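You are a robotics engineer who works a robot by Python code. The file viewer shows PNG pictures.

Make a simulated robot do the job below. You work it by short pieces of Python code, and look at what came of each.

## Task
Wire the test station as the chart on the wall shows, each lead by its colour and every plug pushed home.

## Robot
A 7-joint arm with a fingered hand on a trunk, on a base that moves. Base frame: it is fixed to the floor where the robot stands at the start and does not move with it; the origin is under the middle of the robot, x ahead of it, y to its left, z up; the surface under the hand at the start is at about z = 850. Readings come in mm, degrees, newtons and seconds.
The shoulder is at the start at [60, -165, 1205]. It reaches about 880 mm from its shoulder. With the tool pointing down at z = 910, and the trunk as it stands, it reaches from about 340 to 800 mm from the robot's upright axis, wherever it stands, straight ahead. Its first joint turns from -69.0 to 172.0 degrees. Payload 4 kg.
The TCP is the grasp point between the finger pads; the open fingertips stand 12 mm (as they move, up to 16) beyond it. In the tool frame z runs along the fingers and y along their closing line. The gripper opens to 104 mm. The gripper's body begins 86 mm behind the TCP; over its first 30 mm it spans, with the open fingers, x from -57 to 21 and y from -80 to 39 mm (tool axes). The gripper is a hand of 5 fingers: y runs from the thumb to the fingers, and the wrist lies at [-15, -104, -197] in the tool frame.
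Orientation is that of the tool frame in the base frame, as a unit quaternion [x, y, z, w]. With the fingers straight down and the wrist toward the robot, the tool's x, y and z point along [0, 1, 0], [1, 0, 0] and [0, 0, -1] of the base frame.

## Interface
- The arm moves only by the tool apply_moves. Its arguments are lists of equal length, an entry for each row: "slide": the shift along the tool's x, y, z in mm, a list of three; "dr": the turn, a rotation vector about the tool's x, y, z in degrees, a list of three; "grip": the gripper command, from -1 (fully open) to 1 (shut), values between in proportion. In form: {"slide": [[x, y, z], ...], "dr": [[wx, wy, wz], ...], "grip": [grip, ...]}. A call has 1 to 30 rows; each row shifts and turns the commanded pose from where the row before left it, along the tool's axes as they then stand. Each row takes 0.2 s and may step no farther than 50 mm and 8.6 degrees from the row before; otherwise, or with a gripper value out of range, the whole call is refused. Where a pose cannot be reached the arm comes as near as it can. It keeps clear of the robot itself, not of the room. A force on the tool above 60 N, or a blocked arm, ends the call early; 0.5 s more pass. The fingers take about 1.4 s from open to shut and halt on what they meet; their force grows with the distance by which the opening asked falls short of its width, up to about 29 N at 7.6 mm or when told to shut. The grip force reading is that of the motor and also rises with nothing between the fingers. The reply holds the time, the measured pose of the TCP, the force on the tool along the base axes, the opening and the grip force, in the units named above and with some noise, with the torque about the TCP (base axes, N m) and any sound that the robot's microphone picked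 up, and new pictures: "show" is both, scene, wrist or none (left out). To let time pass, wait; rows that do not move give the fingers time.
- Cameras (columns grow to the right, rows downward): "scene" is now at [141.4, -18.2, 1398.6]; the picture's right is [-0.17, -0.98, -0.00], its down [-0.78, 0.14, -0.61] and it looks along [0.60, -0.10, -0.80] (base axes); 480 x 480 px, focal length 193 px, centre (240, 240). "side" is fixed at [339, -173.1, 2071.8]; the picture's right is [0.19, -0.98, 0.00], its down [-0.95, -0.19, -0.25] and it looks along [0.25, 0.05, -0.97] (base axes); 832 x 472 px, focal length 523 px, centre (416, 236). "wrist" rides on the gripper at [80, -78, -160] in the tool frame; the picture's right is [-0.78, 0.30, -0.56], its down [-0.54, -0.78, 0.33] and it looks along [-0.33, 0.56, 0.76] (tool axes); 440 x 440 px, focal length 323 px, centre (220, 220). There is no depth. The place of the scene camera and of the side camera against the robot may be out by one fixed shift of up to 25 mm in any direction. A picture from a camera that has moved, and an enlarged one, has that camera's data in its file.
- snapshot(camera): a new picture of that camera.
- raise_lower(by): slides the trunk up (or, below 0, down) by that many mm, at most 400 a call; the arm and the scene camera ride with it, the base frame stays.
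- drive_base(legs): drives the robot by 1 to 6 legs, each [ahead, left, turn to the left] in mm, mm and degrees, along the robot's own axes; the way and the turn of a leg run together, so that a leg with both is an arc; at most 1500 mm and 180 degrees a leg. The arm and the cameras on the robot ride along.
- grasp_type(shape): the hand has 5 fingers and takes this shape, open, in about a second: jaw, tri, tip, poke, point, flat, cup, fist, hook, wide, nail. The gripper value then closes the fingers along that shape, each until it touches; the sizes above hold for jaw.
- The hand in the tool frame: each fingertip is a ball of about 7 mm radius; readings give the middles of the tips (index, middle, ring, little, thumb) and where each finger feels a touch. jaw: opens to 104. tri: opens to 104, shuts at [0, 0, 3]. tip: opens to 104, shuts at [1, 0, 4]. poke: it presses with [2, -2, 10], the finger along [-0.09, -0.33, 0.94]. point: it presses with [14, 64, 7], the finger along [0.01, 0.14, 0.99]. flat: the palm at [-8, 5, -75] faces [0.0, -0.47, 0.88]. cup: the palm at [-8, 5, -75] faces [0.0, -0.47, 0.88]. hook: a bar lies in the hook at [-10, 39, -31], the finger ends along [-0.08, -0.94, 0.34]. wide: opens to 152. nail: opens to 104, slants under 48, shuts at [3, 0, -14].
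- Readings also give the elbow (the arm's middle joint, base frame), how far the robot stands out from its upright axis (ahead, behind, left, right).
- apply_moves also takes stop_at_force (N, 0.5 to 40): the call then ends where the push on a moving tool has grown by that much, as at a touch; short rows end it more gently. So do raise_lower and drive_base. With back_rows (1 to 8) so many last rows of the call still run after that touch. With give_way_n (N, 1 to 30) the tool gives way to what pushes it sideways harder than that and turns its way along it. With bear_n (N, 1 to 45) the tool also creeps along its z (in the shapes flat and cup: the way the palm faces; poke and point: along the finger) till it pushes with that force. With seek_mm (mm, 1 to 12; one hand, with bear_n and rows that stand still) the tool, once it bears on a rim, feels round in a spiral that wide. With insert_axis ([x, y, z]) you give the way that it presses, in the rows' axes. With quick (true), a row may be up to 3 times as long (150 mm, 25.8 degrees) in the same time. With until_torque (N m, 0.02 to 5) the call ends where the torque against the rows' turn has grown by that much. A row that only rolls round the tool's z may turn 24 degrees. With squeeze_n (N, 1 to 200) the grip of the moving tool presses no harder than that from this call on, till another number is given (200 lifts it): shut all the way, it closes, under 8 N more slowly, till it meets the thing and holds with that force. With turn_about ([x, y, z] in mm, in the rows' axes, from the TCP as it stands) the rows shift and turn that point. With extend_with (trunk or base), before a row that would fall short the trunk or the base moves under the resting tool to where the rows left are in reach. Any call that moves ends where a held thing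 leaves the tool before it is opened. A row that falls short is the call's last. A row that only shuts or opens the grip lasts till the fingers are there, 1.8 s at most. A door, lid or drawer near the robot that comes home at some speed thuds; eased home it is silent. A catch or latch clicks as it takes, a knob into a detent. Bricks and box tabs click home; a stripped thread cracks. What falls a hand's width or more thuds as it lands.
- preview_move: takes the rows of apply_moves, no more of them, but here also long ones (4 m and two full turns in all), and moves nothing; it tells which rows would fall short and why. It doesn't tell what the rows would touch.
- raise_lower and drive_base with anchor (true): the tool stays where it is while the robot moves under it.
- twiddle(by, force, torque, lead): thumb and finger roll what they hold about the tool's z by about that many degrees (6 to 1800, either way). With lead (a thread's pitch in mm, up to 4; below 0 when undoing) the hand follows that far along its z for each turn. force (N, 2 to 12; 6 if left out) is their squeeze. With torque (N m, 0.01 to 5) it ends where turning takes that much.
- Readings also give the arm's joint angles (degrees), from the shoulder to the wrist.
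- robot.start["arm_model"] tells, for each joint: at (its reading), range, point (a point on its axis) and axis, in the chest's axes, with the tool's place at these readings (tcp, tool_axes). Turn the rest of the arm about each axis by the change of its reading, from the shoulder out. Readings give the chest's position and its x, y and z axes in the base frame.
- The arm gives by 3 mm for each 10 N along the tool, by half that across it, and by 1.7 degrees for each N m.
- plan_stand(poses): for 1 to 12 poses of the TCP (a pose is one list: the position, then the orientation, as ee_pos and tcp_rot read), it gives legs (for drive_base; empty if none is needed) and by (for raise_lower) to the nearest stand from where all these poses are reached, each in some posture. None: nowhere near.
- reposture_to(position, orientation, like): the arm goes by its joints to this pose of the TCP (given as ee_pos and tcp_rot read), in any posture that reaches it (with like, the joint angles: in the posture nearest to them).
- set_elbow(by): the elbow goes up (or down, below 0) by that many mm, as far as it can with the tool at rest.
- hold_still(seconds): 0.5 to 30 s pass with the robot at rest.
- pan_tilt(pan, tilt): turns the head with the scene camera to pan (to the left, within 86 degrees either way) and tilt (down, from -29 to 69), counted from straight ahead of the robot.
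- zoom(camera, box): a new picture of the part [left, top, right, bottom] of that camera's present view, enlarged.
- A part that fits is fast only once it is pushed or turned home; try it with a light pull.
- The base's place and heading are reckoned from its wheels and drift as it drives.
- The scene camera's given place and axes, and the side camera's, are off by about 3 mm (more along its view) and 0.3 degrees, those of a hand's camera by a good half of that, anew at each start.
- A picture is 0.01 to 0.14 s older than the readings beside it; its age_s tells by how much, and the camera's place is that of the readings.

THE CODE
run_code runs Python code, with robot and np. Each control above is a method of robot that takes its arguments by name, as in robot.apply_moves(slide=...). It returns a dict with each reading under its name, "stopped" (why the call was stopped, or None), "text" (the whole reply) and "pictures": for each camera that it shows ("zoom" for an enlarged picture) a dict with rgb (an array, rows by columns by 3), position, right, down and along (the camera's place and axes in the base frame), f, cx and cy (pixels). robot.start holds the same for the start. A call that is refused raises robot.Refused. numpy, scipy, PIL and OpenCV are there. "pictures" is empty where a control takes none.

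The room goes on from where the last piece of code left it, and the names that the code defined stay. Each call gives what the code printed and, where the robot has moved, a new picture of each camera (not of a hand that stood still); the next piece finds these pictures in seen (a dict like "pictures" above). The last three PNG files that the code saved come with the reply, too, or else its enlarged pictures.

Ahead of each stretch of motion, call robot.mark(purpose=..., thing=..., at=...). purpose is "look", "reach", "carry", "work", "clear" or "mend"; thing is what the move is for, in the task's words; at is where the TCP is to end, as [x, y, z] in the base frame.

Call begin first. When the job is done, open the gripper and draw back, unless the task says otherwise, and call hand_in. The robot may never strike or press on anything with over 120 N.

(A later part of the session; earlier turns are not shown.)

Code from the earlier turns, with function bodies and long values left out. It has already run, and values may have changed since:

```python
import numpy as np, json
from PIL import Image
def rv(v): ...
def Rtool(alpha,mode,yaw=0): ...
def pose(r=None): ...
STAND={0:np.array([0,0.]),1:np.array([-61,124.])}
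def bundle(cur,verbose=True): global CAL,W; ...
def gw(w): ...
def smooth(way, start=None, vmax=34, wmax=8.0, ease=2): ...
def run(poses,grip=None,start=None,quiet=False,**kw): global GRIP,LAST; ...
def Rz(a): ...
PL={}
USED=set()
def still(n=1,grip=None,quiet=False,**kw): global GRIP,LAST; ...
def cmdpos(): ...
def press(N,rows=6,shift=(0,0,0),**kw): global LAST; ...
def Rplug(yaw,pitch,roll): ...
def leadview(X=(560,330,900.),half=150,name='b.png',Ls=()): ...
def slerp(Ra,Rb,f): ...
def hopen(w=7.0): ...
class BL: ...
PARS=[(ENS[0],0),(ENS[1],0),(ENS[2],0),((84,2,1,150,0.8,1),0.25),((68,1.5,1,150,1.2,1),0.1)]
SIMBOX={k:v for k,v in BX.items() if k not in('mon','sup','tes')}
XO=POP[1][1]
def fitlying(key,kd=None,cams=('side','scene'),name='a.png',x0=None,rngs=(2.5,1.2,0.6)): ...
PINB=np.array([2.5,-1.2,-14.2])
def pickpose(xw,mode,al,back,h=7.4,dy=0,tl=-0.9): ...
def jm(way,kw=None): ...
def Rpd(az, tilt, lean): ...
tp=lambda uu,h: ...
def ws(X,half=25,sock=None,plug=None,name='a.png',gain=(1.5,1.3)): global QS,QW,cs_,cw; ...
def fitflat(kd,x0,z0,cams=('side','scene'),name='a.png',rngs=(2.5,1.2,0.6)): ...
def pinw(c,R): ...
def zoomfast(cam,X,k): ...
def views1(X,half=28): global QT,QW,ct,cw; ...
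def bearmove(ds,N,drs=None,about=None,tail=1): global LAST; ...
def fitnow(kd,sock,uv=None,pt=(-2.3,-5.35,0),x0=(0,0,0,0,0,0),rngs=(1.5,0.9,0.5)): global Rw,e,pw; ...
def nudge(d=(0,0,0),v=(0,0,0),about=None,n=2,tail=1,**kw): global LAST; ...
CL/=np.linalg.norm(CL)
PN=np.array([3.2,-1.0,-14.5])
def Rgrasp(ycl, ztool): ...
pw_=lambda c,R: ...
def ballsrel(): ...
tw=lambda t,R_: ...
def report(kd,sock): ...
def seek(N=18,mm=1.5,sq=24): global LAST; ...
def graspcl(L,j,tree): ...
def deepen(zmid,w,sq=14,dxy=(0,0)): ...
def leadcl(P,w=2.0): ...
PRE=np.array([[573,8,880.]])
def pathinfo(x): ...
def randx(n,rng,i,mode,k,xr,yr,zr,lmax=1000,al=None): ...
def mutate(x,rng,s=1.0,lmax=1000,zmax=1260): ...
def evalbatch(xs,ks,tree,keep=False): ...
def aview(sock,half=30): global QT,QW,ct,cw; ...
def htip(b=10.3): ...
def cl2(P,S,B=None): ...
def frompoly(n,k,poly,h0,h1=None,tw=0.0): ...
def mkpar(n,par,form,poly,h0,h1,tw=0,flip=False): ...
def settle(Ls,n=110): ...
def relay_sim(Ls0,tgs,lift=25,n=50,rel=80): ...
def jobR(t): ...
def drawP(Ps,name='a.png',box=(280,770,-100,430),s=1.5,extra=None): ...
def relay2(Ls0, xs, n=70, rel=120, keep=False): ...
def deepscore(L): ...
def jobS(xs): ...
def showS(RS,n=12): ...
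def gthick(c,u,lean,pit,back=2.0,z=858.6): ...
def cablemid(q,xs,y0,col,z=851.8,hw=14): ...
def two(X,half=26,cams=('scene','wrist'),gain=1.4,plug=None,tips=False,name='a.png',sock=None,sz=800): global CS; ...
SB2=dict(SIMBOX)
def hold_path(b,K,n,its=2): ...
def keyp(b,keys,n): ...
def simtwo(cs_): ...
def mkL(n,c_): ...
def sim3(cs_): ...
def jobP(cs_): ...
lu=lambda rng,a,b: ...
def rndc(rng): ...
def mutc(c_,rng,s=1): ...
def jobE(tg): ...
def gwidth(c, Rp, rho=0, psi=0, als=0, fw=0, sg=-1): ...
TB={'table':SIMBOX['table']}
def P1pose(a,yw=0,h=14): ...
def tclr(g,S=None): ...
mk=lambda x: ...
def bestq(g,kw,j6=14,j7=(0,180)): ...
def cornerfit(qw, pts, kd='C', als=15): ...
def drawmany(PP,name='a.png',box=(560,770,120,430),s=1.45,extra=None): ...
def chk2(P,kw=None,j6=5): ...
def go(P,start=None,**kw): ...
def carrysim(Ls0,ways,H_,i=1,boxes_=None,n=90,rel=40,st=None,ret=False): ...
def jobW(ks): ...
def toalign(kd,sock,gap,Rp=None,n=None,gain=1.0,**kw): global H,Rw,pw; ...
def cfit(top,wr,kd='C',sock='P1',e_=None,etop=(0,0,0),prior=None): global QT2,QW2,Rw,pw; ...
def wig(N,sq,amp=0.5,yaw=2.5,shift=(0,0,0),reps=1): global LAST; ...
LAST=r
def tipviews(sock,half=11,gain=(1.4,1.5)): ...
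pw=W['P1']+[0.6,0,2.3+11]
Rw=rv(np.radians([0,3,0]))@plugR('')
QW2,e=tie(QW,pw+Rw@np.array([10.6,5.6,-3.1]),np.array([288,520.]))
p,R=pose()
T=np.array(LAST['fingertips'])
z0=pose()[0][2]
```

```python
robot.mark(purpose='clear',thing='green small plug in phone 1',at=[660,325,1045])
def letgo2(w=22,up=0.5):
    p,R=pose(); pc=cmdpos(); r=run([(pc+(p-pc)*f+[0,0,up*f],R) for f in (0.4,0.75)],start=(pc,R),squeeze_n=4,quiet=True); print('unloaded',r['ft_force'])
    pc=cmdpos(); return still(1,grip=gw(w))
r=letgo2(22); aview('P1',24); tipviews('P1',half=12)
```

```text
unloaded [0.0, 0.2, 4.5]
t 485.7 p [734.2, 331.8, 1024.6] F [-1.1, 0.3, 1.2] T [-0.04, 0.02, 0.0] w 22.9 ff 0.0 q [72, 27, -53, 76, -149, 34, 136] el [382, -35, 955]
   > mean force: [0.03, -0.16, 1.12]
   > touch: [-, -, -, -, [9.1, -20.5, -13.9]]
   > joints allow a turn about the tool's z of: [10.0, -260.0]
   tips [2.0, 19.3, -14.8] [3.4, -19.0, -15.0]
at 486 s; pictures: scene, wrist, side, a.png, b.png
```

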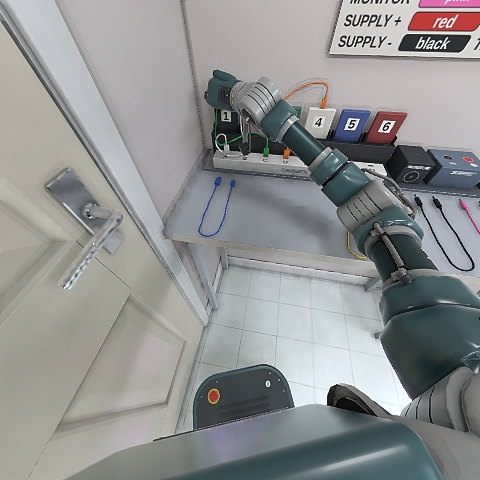

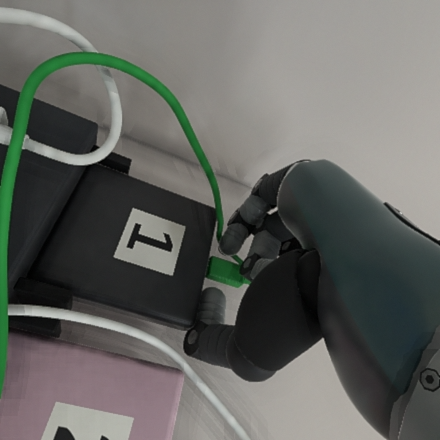

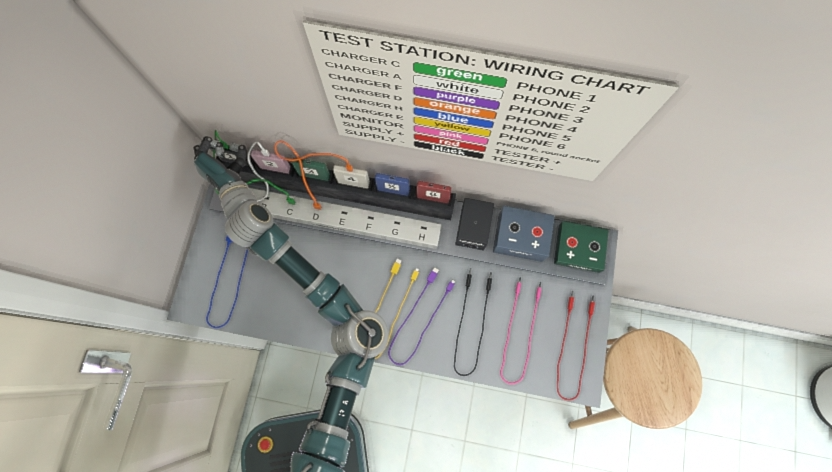

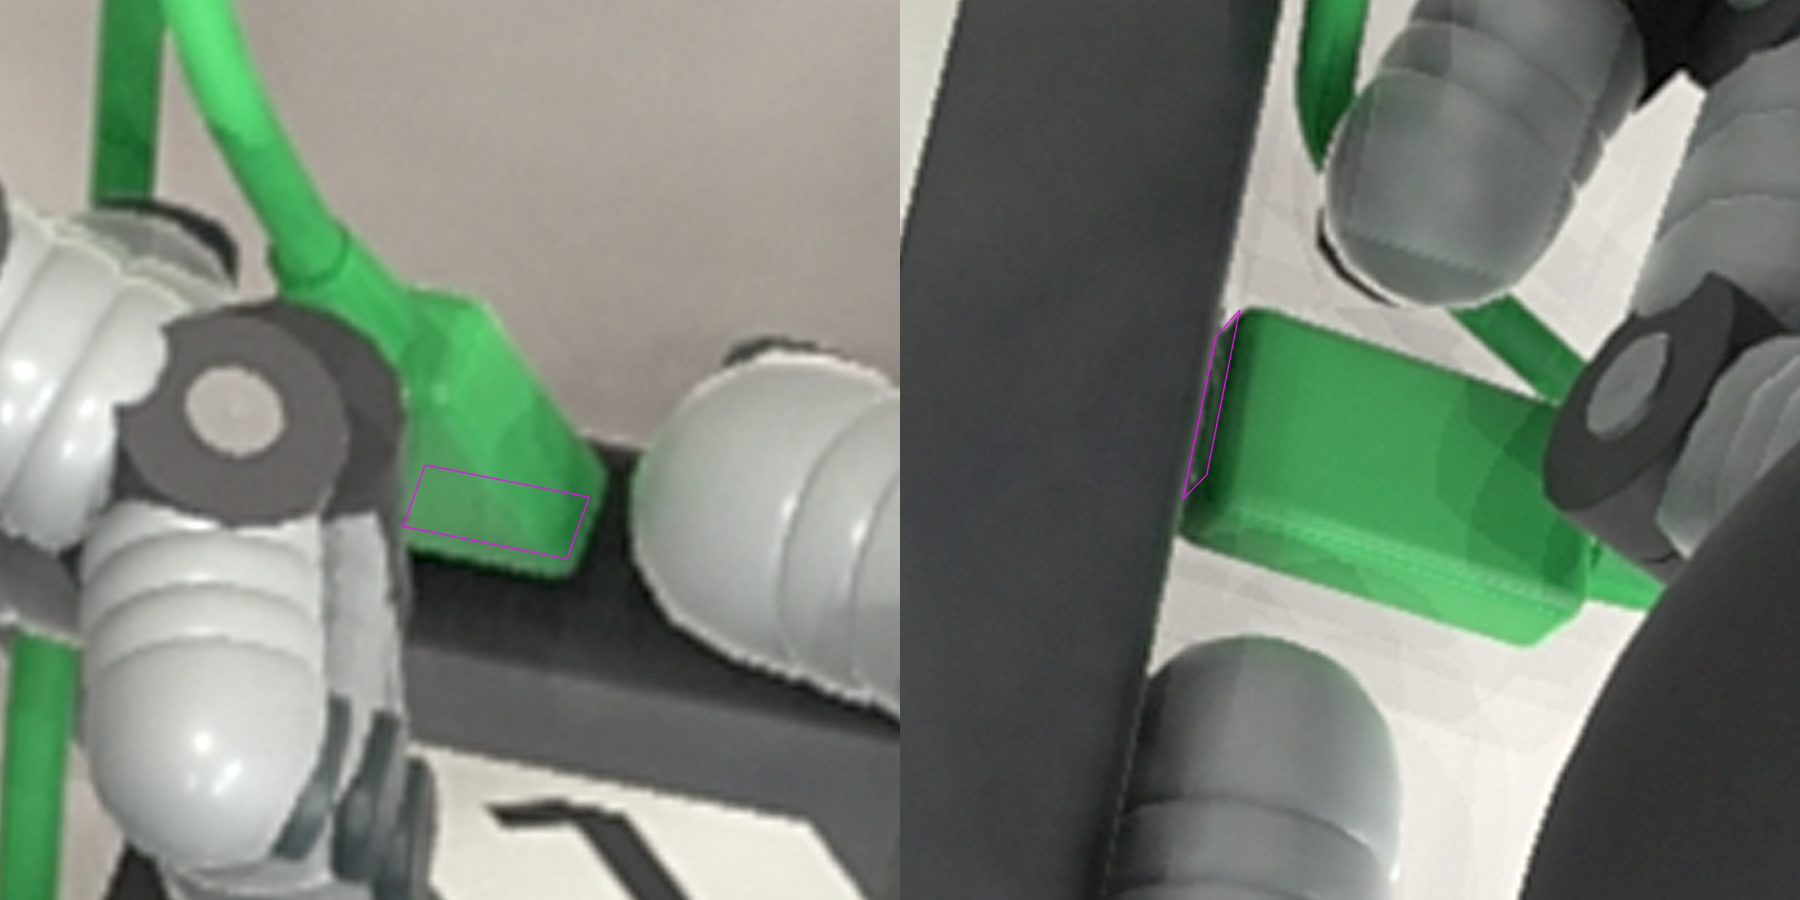

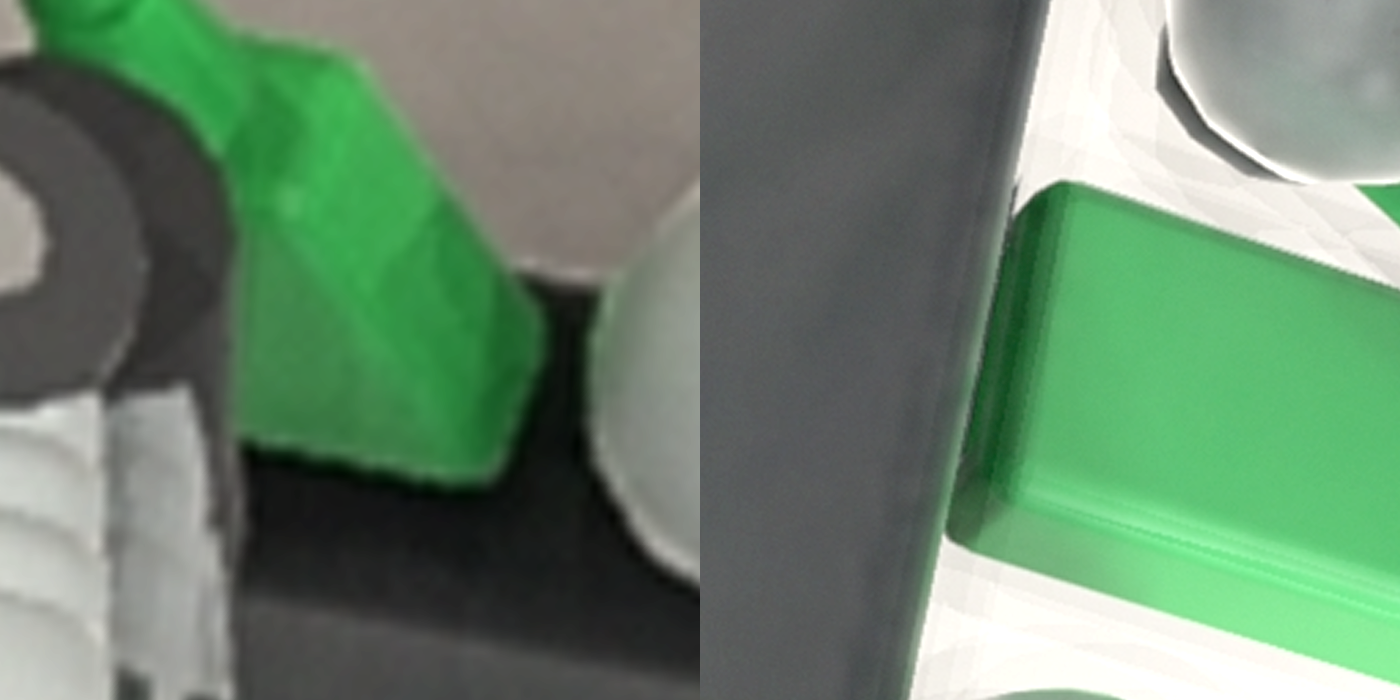

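```python
p,R=pose(); pc=cmdpos()
P=[(pc+[-1,0,4],R),(pc+[-5,0,8],R)]+smooth([(pc+[-30,-2,14],R),(np.array([630,300,1045.]),slerp(R,Rtool(25,'TD',15),0.6))],start=(pc+[-5,0,8],R),vmax=24,ease=1); print(chk2(P),cl2(P[1:],hopen(5)))
r=go(P,(pc,R)); leadview((690,220,980.),170,'b.png')
```

```text
[14, 14, 12, 11, 14, 20, 28, 31] {'ph1': (1.1, 0, [2, -32, -16]), 'ph2': (4.2, 0, [2, -44, -18]), 'white': (-0.8, 0, [2, -44, -18])}
t 487.8 p [629.4, 300.4, 1045.1] F [-0.2, 0.4, 0.1] T [0.0, -0.01, -0.03] w 22.6 ff 0.1 q [74, 39, -52, 99, -132, 50, 134] el [372, -103, 972]
   > joints allow a turn about the tool's z of: [30.0, -260.0]
   tips [2.0, 19.3, -14.8] [1.9, -18.5, -14.9]
   err [-0.6  0.4  0.1] [0.12 0.1  0.32]
at 488 s; pictures: scene, wrist, side, b.png
```

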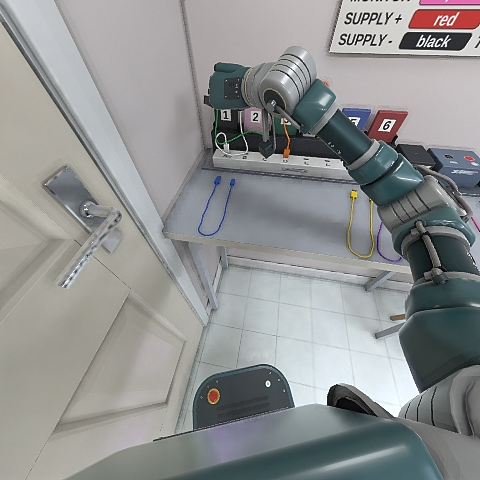

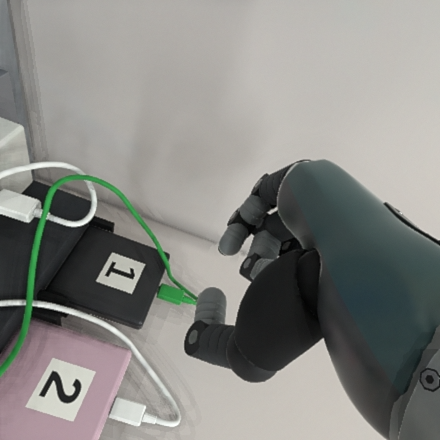

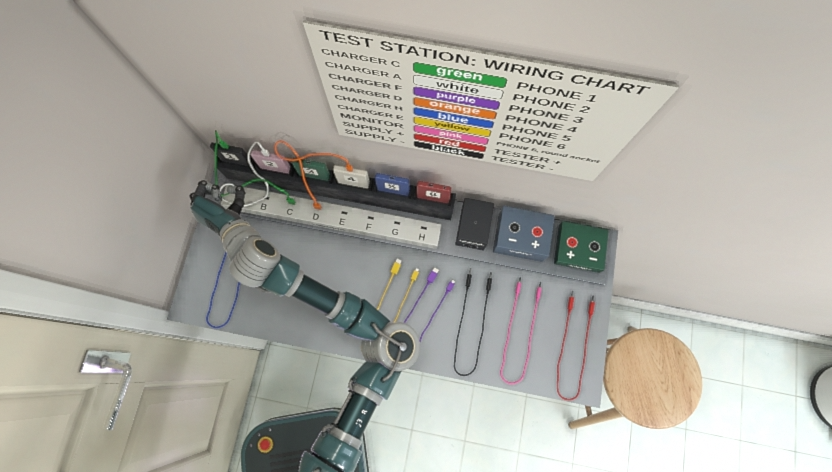

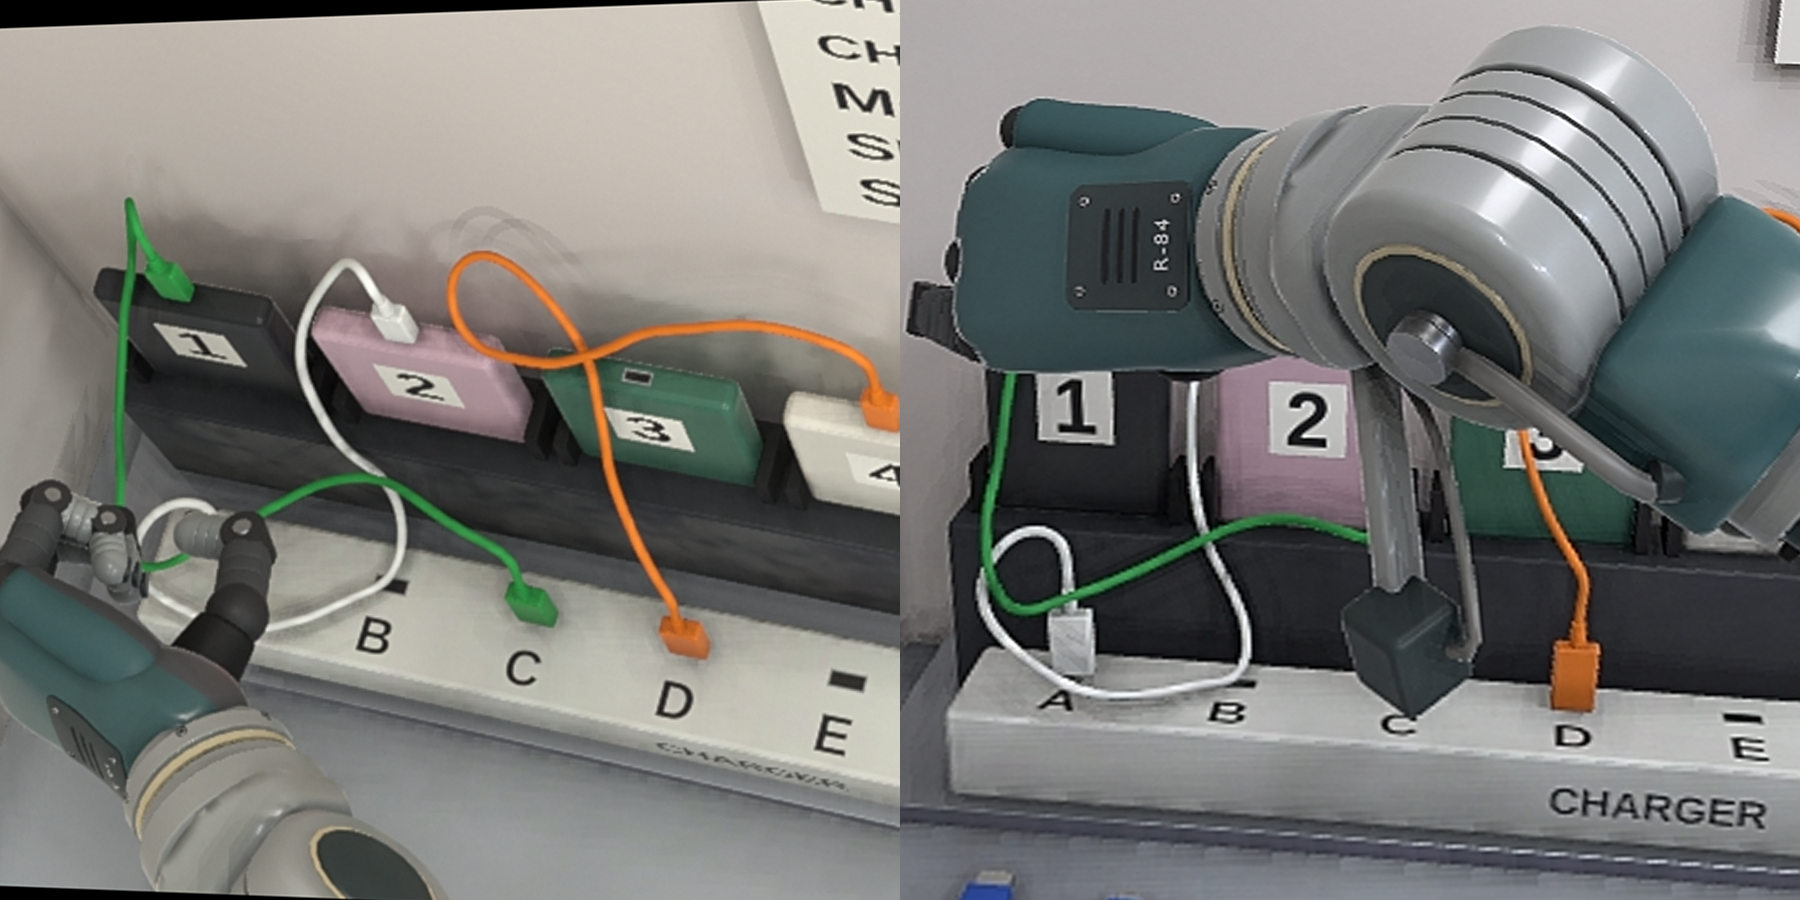

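```python
print({k:np.round(v,1).tolist() for k,v in PL.items()}); print(STAND)
def sockpose(s,a,mode='TD',h=16,yw=3): R_=Rtool(a,mode,yw); return (W[s]+[0,0,h]-R_@PN,R_)
def bq(g,st,j7=(-180,180)): return bestq(g,dict(base=st[:3],dz=st[3]),j6=12,j7=j7)
def edgepose(y,ln): return gwidth(np.array([306,y,826.]),Rplug(-180,-45,ln),0,0,12,0,sg=1)
g=edgepose(0,0); print(g[1].round(2))
```

```text
{'blueA': [558.3, 330.4, 0.3], 'blueC': [560.4, 282.4, 0.3], 'whiteA': [569.5, 226.6, -5.5], 'whiteC': [565.4, 177.4, -7.0], 'orangeA': [565.7, 136.5, 4.0], 'orangeC': [453.6, 120.9, -153.2], 'greenA': [573.1, 55.3, -4.3], 'greenC': [570.7, 7.1, -4.4], 'yellowA': [558.8, -73.6, -12.1], 'yellowC': [550.5, -121.2, -11.9], 'purpleA': [556.0, -161.9, -19.1], 'purpleC': [541.8, -208.1, -18.9], 'black1': [562.8, -247.5, -0.1], 'black2': [562.9, -295.7, -0.2], 'pink1': [568.0, -364.3, -2.6], 'pink2': [565.8, -412.4, -2.8], 'red1': [555.9, -488.6, -3.0], 'red2': [554.0, -536.9, -2.9]}
{0: array([0., 0.]), 1: array([-61., 124.])}
[[-0.54  0.08 -0.84]
 [-0.05 -1.   -0.06]
 [-0.84  0.01  0.54]]
at 488 s; pictures: none, as the robot has not moved
```

```python
def gwidth(c,Rp,rho=0,psi=0,als=0,fw=0,typ=1):
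    M=Rp@rv([np.radians(rho),0,0])@rv([0,0,np.radians(psi)]); y=-typ*M[:,1]; a=np.radians(als); R=Rgrasp(y,-M[:,2]*np.cos(a)+M[:,0]*np.sin(a))
    return c+Rp[:,0]*fw-R@PN,R
def edgepose(y,ln): return gwidth(np.array([306,y,826.]),Rplug(-180,-45,ln),0,0,12,0,typ=-1)
KEY=dict(pY=pickpose(PL['yellowA'],'HS',70,5),pP=pickpose(PL['purpleA'],'HS',70,5),dP=pickpose(PL['purpleC'],'HS',70,5),E=sockpose('E',20),F=sockpose('F',20),H=sockpose('H',20),
 eE0=edgepose(68,0),eEp=edgepose(68,35),eEm=edgepose(68,-35),eF=edgepose(5,0),eH=edgepose(-121,0),tE=gwidth(np.array([380,68,857.]),Rplug(-180,0,0),typ=-1),P3=sockpose('P3',12,'HS',12,0),P5=sockpose('P5',12,'HS',12,0),P6=sockpose('P6',12,'HS',12,0))
print(list(KEY)); print(tclr(KEY['eE0']),tclr(KEY['eEp']),tclr(KEY['eEm']))
for st in [(-61,124,20,-165),(0,0,0,-130),(-60,0,0,-130),(-60,0,20,-130),(-60,-60,20,-130),(-120,-60,20,-130),(-60,-120,20,-130),(-120,-120,20,-130),(-60,-180,20,-130),(-60,-120,20,-220),(-60,-120,20,-30)]:
    print(st,[int(bq(g,st,(0,180) if k in 'EFH' else (-180,180))[0]) for k,g in KEY.items()])
```

```text
['pY', 'pP', 'dP', 'E', 'F', 'H', 'eE0', 'eEp', 'eEm', 'eF', 'eH', 'tE', 'P3', 'P5', 'P6']
22.2 4.9 12.5
(-61, 124, 20, -165) [13, 20, 26, 42, 44, 55, 1, 7, -99, -99, -99, 14, 19, 12, 15]
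(0, 0, 0, -130) [19, 17, 17, 15, 26, 42, 4, -6, 4, 9, -99, 14, 1, 21, 19]
(-60, 0, 0, -130) [19, 19, 19, 26, 37, 57, 7, -7, 10, 14, 6, 13, -99, 22, 19]
(-60, 0, 20, -130) [15, 13, 12, 21, 33, 45, 18, 6, 0, 13, -99, 18, 20, 17, 13]
(-60, -60, 20, -130) [16, 14, 13, 11, 21, 43, 14, 0, 10, 18, 3, 17, 10, 19, 16]
(-120, -60, 20, -130) [17, 16, 16, 24, 33, 58, 18, 0, 15, 17, 10, 15, -99, 21, 18]
(-60, -120, 20, -130) [16, 15, 15, 5, 11, 35, 9, -7, 20, 15, 12, 15, -99, 19, 19]
(-120, -120, 20, -130) [16, 16, 16, 17, 24, 47, 12, -8, 25, 18, 15, 13, -99, 22, 20]
(-60, -180, 20, -130) [15, 15, 15, 1, 5, 23, 2, -16, 20, 9, 19, 8, -99, 20, 19]
(-60, -120, 20, -220) [13, 11, 11, 15, 21, 39, 10, -10, 18, 16, 8, 13, -99, 19, 20]
(-60, -120, 20, -30) [19, 18, 19, 8, 16, 37, 9, -7, 22, 14, 13, 16, -99, 20, 16]
at 488 s; pictures: none, as the robot has not moved
```

```python
st=(-61,124,20.3,-165)
for k in ('pY','pP','E','F','H','P3','P5','P6','tE'): print(k,bq(KEY[k],st))
def bpick(yw,ln,al): 
    xw=PL['blueA']; Rt=Rz(xw[2]+yw)@rv([np.radians(ln),0,0])@Rtool(al,'HS',0); return np.r_[xw[:2],857.6]-np.array([5,0,0])-Rt@PINB,Rt
for yw,ln,al in ((0,0,70),(15,6,70),(20,6,62),(25,6,60),(25,0,60)):
    g=bpick(yw,ln,al); print(yw,ln,al,(g[0]+g[1]@[-15,-104,-197]).round(),bq(g,st),{k:v[0] for k,v in cl2([g],hopen(5)).items()})
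KEY['pB']=bpick(20,6,62)
for st in [(-120,124,20,-165),(-160,124,20,-165),(-160,124,20,-60),(-140,124,40,-100),(-140,60,20,-100),(-120,124,0,-100),(-160,170,20,-100)]:
    print(st,{k:int(bq(g,st,(0,180) if k in 'EFH' else (-180,180))[0]) for k,g in KEY.items()})
```

```text
pY (np.float64(13.972199764378573), [-52, 132, 32, 101, -97, 92, -9], [322, -173, 1173])
pP (np.float64(21.381758111031672), [-45, 125, 22, 99, -99, 90, -12], [293, -215, 1171])
E (np.float64(42.18016473534982), [27, 38, 1, 102, -122, 54, 89], [257, -158, 811])
F (np.float64(44.351604239777814), [25, 31, 18, 100, -119, 66, 75], [249, -128, 788])
H (np.float64(54.98184138863708), [15, 50, 23, 89, -93, 60, 64], [214, -233, 840])
P3 (np.float64(19.18861019979215), [111, 22, -125, 75, -140, 96, 13], [378, -12, 1146])
P5 (np.float64(12.808389492983878), [119, 49, -132, 92, -151, 87, 11], [338, -166, 1146])
P6 (np.float64(15.794323705137344), [-45, 130, 23, 93, -148, 74, 19], [303, -190, 1187])
tE (np.float64(14.129417357895647), [123, 36, -131, 119, -73, 101, 3], [349, -98, 1186])
0 0 70 [ 474.  433. 1023.] (np.float64(15.396775857021026), [106, -8, -130, 52, -79, 99, -14], [338, 160, 1122]) {'table': -0.6, 'left': -56.3}
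15 6 70 [ 455.  392. 1033.] (np.float64(24.487740651467305), [108, 3, -123, 69, -90, 90, -17], [361, 103, 1137]) {'table': -2.6, 'left': -15.0}
20 6 62 [ 428.  376. 1021.] (np.float64(26.565545829308633), [108, 7, -120, 78, -100, 88, -10], [368, 83, 1135]) {'table': -2.9, 'left': 0.3}
25 6 60 [ 420.  363. 1017.] (np.float64(27.667044880045637), [107, 10, -118, 82, -106, 87, -10], [374, 67, 1130]) {'table': -4.2, 'left': 13.3}
25 0 60 [ 413.  378. 1007.] (np.float64(24.62779297973941), [107, 6, -121, 81, -107, 90, -11], [368, 86, 1131]) {'table': -1.7, 'left': -1.4}
(-120, 124, 20, -165) {'pY': 16, 'pP': 15, 'dP': 19, 'E': 57, 'F': 59, 'H': 70, 'eE0': 9, 'eEp': 4, 'eEm': -99, 'eF': 2, 'eH': -99, 'tE': 12, 'P3': 22, 'P5': 14, 'P6': 11, 'pB': 28}
(-160, 124, 20, -165) {'pY': 19, 'pP': 19, 'dP': 19, 'E': 68, 'F': 70, 'H': 59, 'eE0': 12, 'eEp': 3, 'eEm': -99, 'eF': 8, 'eH': 2, 'tE': 12, 'P3': 23, 'P5': 15, 'P6': 13, 'pB': 27}
(-160, 124, 20, -60) {'pY': 24, 'pP': 25, 'dP': 26, 'E': 67, 'F': 64, 'H': 51, 'eE0': 12, 'eEp': 4, 'eEm': 6, 'eF': 10, 'eH': 11, 'tE': 16, 'P3': 20, 'P5': 12, 'P6': 9, 'pB': 26}
(-140, 124, 40, -100) {'pY': 24, 'pP': 35, 'dP': 37, 'E': 56, 'F': 60, 'H': 57, 'eE0': 5, 'eEp': 3, 'eEm': -99, 'eF': 0, 'eH': -99, 'tE': 18, 'P3': 15, 'P5': 19, 'P6': 16, 'pB': 27}
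(-140, 60, 20, -100) {'pY': 19, 'pP': 20, 'dP': 20, 'E': 52, 'F': 65, 'H': 69, 'eE0': 14, 'eEp': 4, 'eEm': 4, 'eF': 11, 'eH': 5, 'tE': 16, 'P3': 22, 'P5': 15, 'P6': 11, 'pB': 13}
(-120, 124, 0, -100) {'pY': 24, 'pP': 23, 'dP': 24, 'E': 55, 'F': 62, 'H': 55, 'eE0': 16, 'eEp': 5, 'eEm': 7, 'eF': 14, 'eH': 9, 'tE': 19, 'P3': -99, 'P5': 17, 'P6': 15, 'pB': -2}
(-160, 170, 20, -100) {'pY': 24, 'pP': 24, 'dP': 26, 'E': 68, 'F': 64, 'H': 47, 'eE0': 10, 'eEp': 3, 'eEm': 1, 'eF': 7, 'eH': 7, 'tE': 15, 'P3': 18, 'P5': 12, 'P6': 8, 'pB': 32}
at 488 s; pictures: none, as the robot has not moved
```

```python
import inspect,time
print(PARS); print(XO); print(PRE if not hasattr(PRE,'shape') else PRE.shape)
s=robot.snapshot(camera='side')['pictures']['side']; Image.fromarray(s['rgb']).resize((1664,944),Image.LANCZOS).save('a.png')
s=robot.snapshot(camera='scene')['pictures']['scene']; Image.fromarray(s['rgb']).resize((960,960),Image.LANCZOS).save('b.png')
```

```text
[((74, 2, 1, 150, 0.8, 1), 0), ((78, 2, 1, 70, 0.5, 1), 0), ((74, 2, 1, 300, 0.55, 1), 0), ((84, 2, 1, 150, 0.8, 1), 0.25), ((68, 1.5, 1, 150, 1.2, 1), 0.1)]
{'n': 'orange', 'i': 0, 'sock': 'D', 'mode': 'HS', 'al': 70, 'amid': 39.38102865236229, 'lag': 0.17795105615869172, 'wp': array([[ 632.2 ,  136.57, 1121.76],
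       [ 422.37,   48.14, 1260.  ]]), 'fs': array([0.74, 0.76]), 'ln': np.float64(954.3596320406423)}
(1, 3)
at 488 s; pictures: a.png, b.png
```

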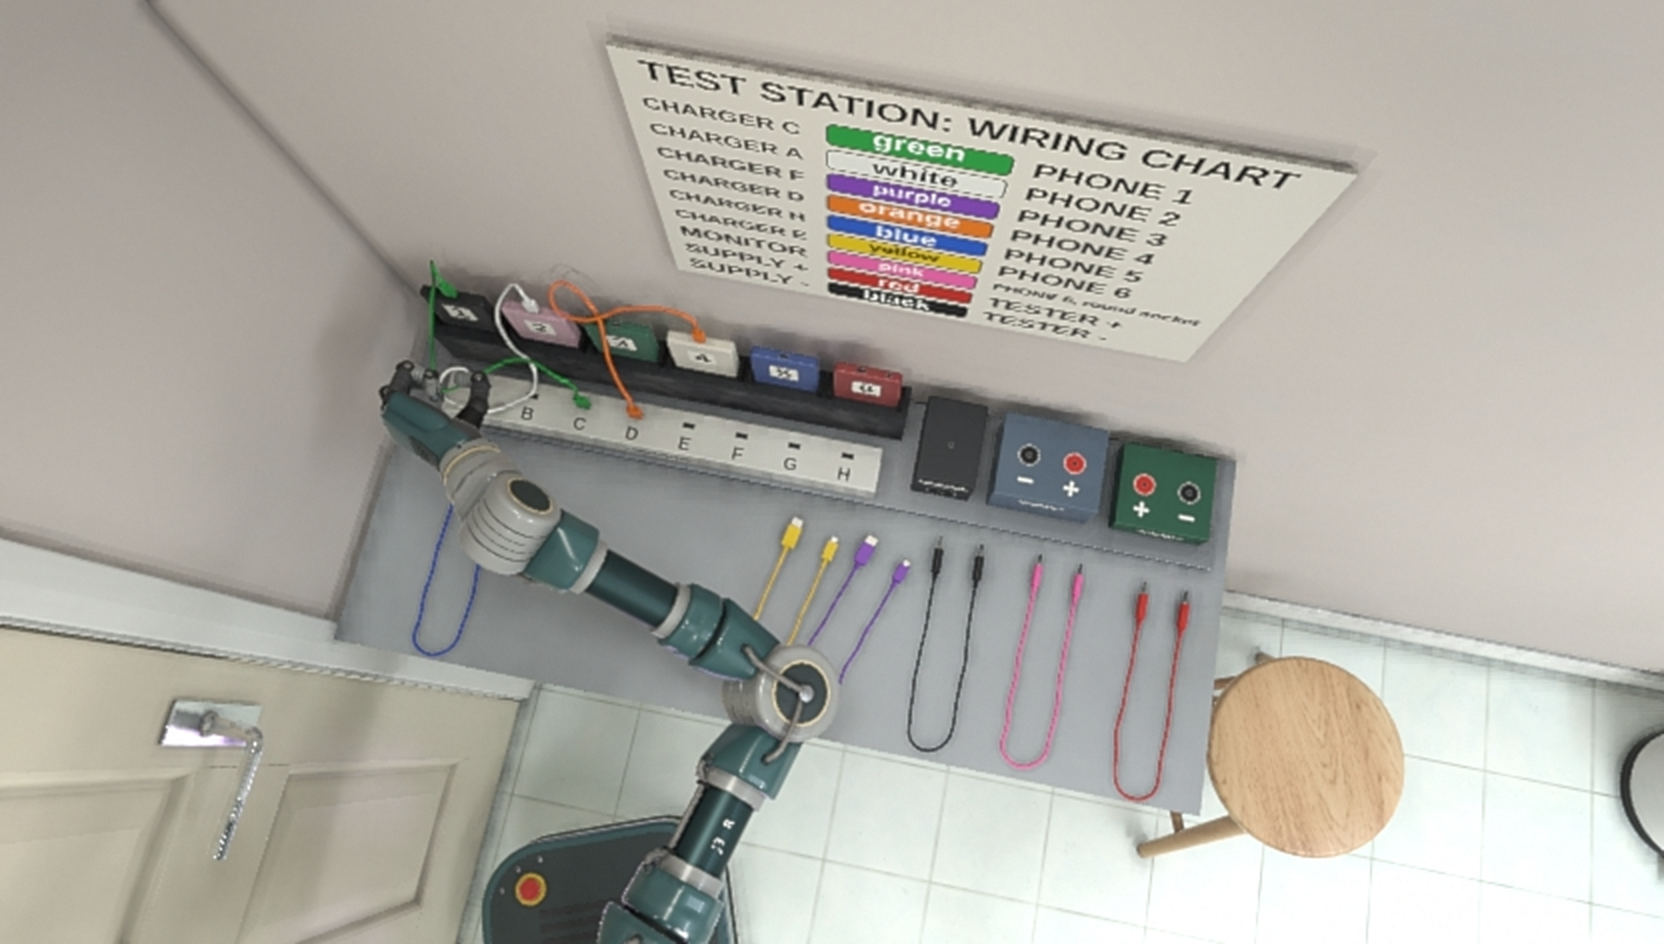

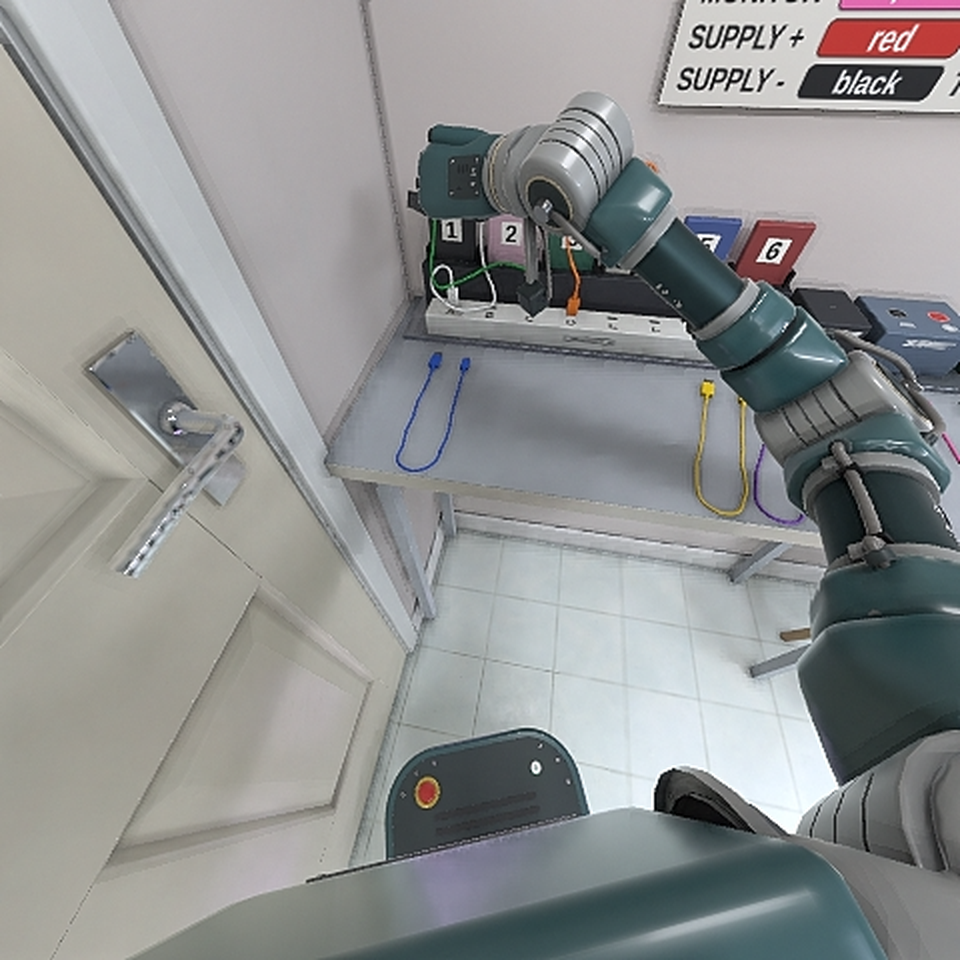

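```python
print(SIMBOX,SB2,TB,STAND,PN,PINB,CL,PRE,USED)
print([k for k in KEY] if isinstance(KEY,dict) else len(KEY))
for k in ('yellowA','yellowC','purpleA','purpleC'): PL[k]=fitlying(k,cams=('side',),name=None)
```

```text
{'table': (array([ 338., -580.,  800.]), array([758. , 434. , 850.2])), 'wall': (array([  758., -2000.,     0.]), array([ 900.,  900., 2500.])), 'left': (array([-500. ,  434.5,    0. ]), array([ 900.,  600., 2500.])), 'charger': (array([ 619.26, -160.29,  850.  ]), array([674.26, 359.64, 894.79])), 'rack': (array([ 697.36, -188.  ,  850.  ]), array([753., 381., 936.])), 'board': (array([ 614., -562.,  850.]), array([750. , 400. , 855.5])), 'ph1': (array([713.4 , 293.64, 900.  ]), array([ 725.4 ,  367.64, 1016.  ])), 'ph2': (array([713.4 , 201.44, 900.  ]), array([ 725.4 ,  275.44, 1016.  ])), 'ph3': (array([713.4 , 109.23, 900.  ]), array([ 725.4 ,  183.23, 1016.  ])), 'ph4': (array([713.4 ,  17.03, 900.  ]), array([ 725.4 ,   91.03, 1016.  ])), 'ph5': (array([713.4 , -75.18, 900.  ]), array([ 725.4 ,   -1.18, 1016.  ])), 'ph6': (array([ 713.4 , -159.39,  900.  ]), array([ 725.4 ,  -85.39, 1016.  ]))} {'table': (array([ 338., -580.,  800.]), array([758. , 434. , 850.2])), 'wall': (array([  758., -2000.,     0.]), array([ 900.,  900., 2500.])), 'left': (array([-500. ,  434.5,    0. ]), array([ 900.,  600., 2500.])), 'charger': (array([ 619.26, -160.29,  850.  ]), array([674.26, 359.64, 894.79])), 'rack': (array([ 697.36, -188.  ,  850.  ]), array([753., 381., 936.])), 'board': (array([ 614., -562.,  850.]), array([750. , 400. , 855.5])), 'ph1': (array([713.4 , 293.64, 900.  ]), array([ 725.4 ,  367.64, 1016.  ])), 'ph2': (array([713.4 , 201.44, 900.  ]), array([ 725.4 ,  275.44, 1016.  ])), 'ph3': (array([713.4 , 109.23, 900.  ]), array([ 725.4 ,  183.23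, 1016.  ])), 'ph4': (array([713.4 ,  17.03, 900.  ]), array([ 725.4 ,   91.03, 1016.  ])), 'ph5': (array([713.4 , -75.18, 900.  ]), array([ 725.4 ,   -1.18, 1016.  ])), 'ph6': (array([ 713.4 , -159.39,  900.  ]), array([ 725.4 ,  -85.39, 1016.  ])), 'w0': (array([623.18, 320.53, 903.99]), array([628.18, 325.53, 907.99])), 'w1': (array([621.86, 315.29, 904.21]), array([626.86, 320.29, 908.21])), 'w2': (array([621.02, 309.96, 904.54]), array([626.02, 314.96, 908.54])), 'w3': (array([620.7 , 304.57, 904.84]), array([625.7 , 309.57, 908.84])), 'w4': (array([620.97, 299.18, 905.01]), array([625.97, 304.18, 909.01])), 'w5': (array([621.91, 293.85, 904.92]), array([626.91, 298.85, 908.92])), 'w6': (array([623.5 , 288.7 , 904.56]), array([628.5 , 293.7 , 908.56])), 'w7': (array([625.66, 283.78, 904.  ]), array([630.66, 288.78, 908.  ])), 'w8': (array([628.33, 279.13, 903.3 ]), array([633.33, 284.13, 907.3 ])), 'w9': (array([631.44, 274.77, 902.53]), array([636.44, 279.77, 906.53])), 'w10': (array([634.93, 270.73, 901.73]), array([639.93, 275.73, 905.73])), 'w11': (array([638.79, 267.01, 900.98]), array([643.79, 272.01, 904.98])), 'w12': (array([642.97, 263.66, 900.34]), array([647.97, 268.66, 904.34])), 'w13': (array([647.48, 260.71, 899.88]), array([652.48, 265.71, 903.88])), 'w14': (array([652.3 , 258.26, 899.73]), array([657.3 , 263.26, 903.73])), 'w15': (array([657.38, 256.45, 900.04]), array([662.38, 261.45, 904.04])), 'w16': (array([662.6 , 255.49, 901.03]), array([667.6 , 260.49, 905.03])), 'w17': (array([667.65, 255.64, 902.92]), array([672.65, 260.64, 906.92])), 'w18': (array([672.16, 256.85, 905.62]), array([677.16, 261.85, 909.62])), 'w19': (array([676.04, 258.79, 908.85]), array([681.04, 263.79, 912.85])), 'w20': (array([679.39, 261.14, 912.37]), array([684.39, 266.14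, 916.37])), 'w21': (array([682.32, 263.73, 916.1 ]), array([687.32, 268.73, 920.1 ])), 'w22': (array([684.95, 266.45, 919.97]), array([689.95, 271.45, 923.97])), 'w23': (array([687.34, 269.2 , 923.96]), array([692.34, 274.2 , 927.96])), 'w24': (array([689.55, 271.93, 928.07]), array([694.55, 276.93, 932.07])), 'w25': (array([691.64, 274.57, 932.3 ]), array([696.64, 279.57, 936.3 ])), 'w26': (array([693.65, 277.05, 936.67]), array([698.65, 282.05, 940.67])), 'w27': (array([695.61, 279.28, 941.19]), array([700.61, 284.28, 945.19])), 'w28': (array([697.51, 281.19, 945.87]), array([702.51, 286.19, 949.87])), 'w29': (array([699.35, 282.74, 950.71]), array([704.35, 287.74, 954.71])), 'w30': (array([701.1 , 283.89, 955.7 ]), array([706.1 , 288.89, 959.7 ])), 'w31': (array([702.76, 284.62, 960.79]), array([707.76, 289.62, 964.79])), 'w32': (array([704.31, 284.94, 965.96]), array([709.31, 289.94, 969.96])), 'w33': (array([705.77, 284.89, 971.16]), array([710.77, 289.89, 975.16]))} {'table': (array([ 338., -580.,  800.]), array([758. , 434. , 850.2]))} {0: array([0., 0.]), 1: array([-61., 124.])} [  3.2  -1.  -14.5] [  2.5  -1.2 -14.2] [0.05 1.   0.06] [[573.   8. 880.]] {'A'}
['pY', 'pP', 'dP', 'E', 'F', 'H', 'eE0', 'eEp', 'eEm', 'eF', 'eH', 'tE', 'P3', 'P5', 'P6', 'pB']
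yellowA [558.68 -73.5  -12.2 ] was [558.8  -73.63 -12.15] fit 0.88
yellowC [ 550.3  -120.9   -12.24] was [ 550.45 -121.25  -11.95] fit 0.89
purpleA [ 554.98 -161.14  -19.52] was [ 555.99 -161.88  -19.07] fit 0.76
purpleC [ 540.66 -207.15  -19.42] was [ 541.79 -208.05  -18.86] fit 0.78
at 488 s; pictures: 2209_zoom.png, 2211_zoom.png, 2213_zoom.png
```

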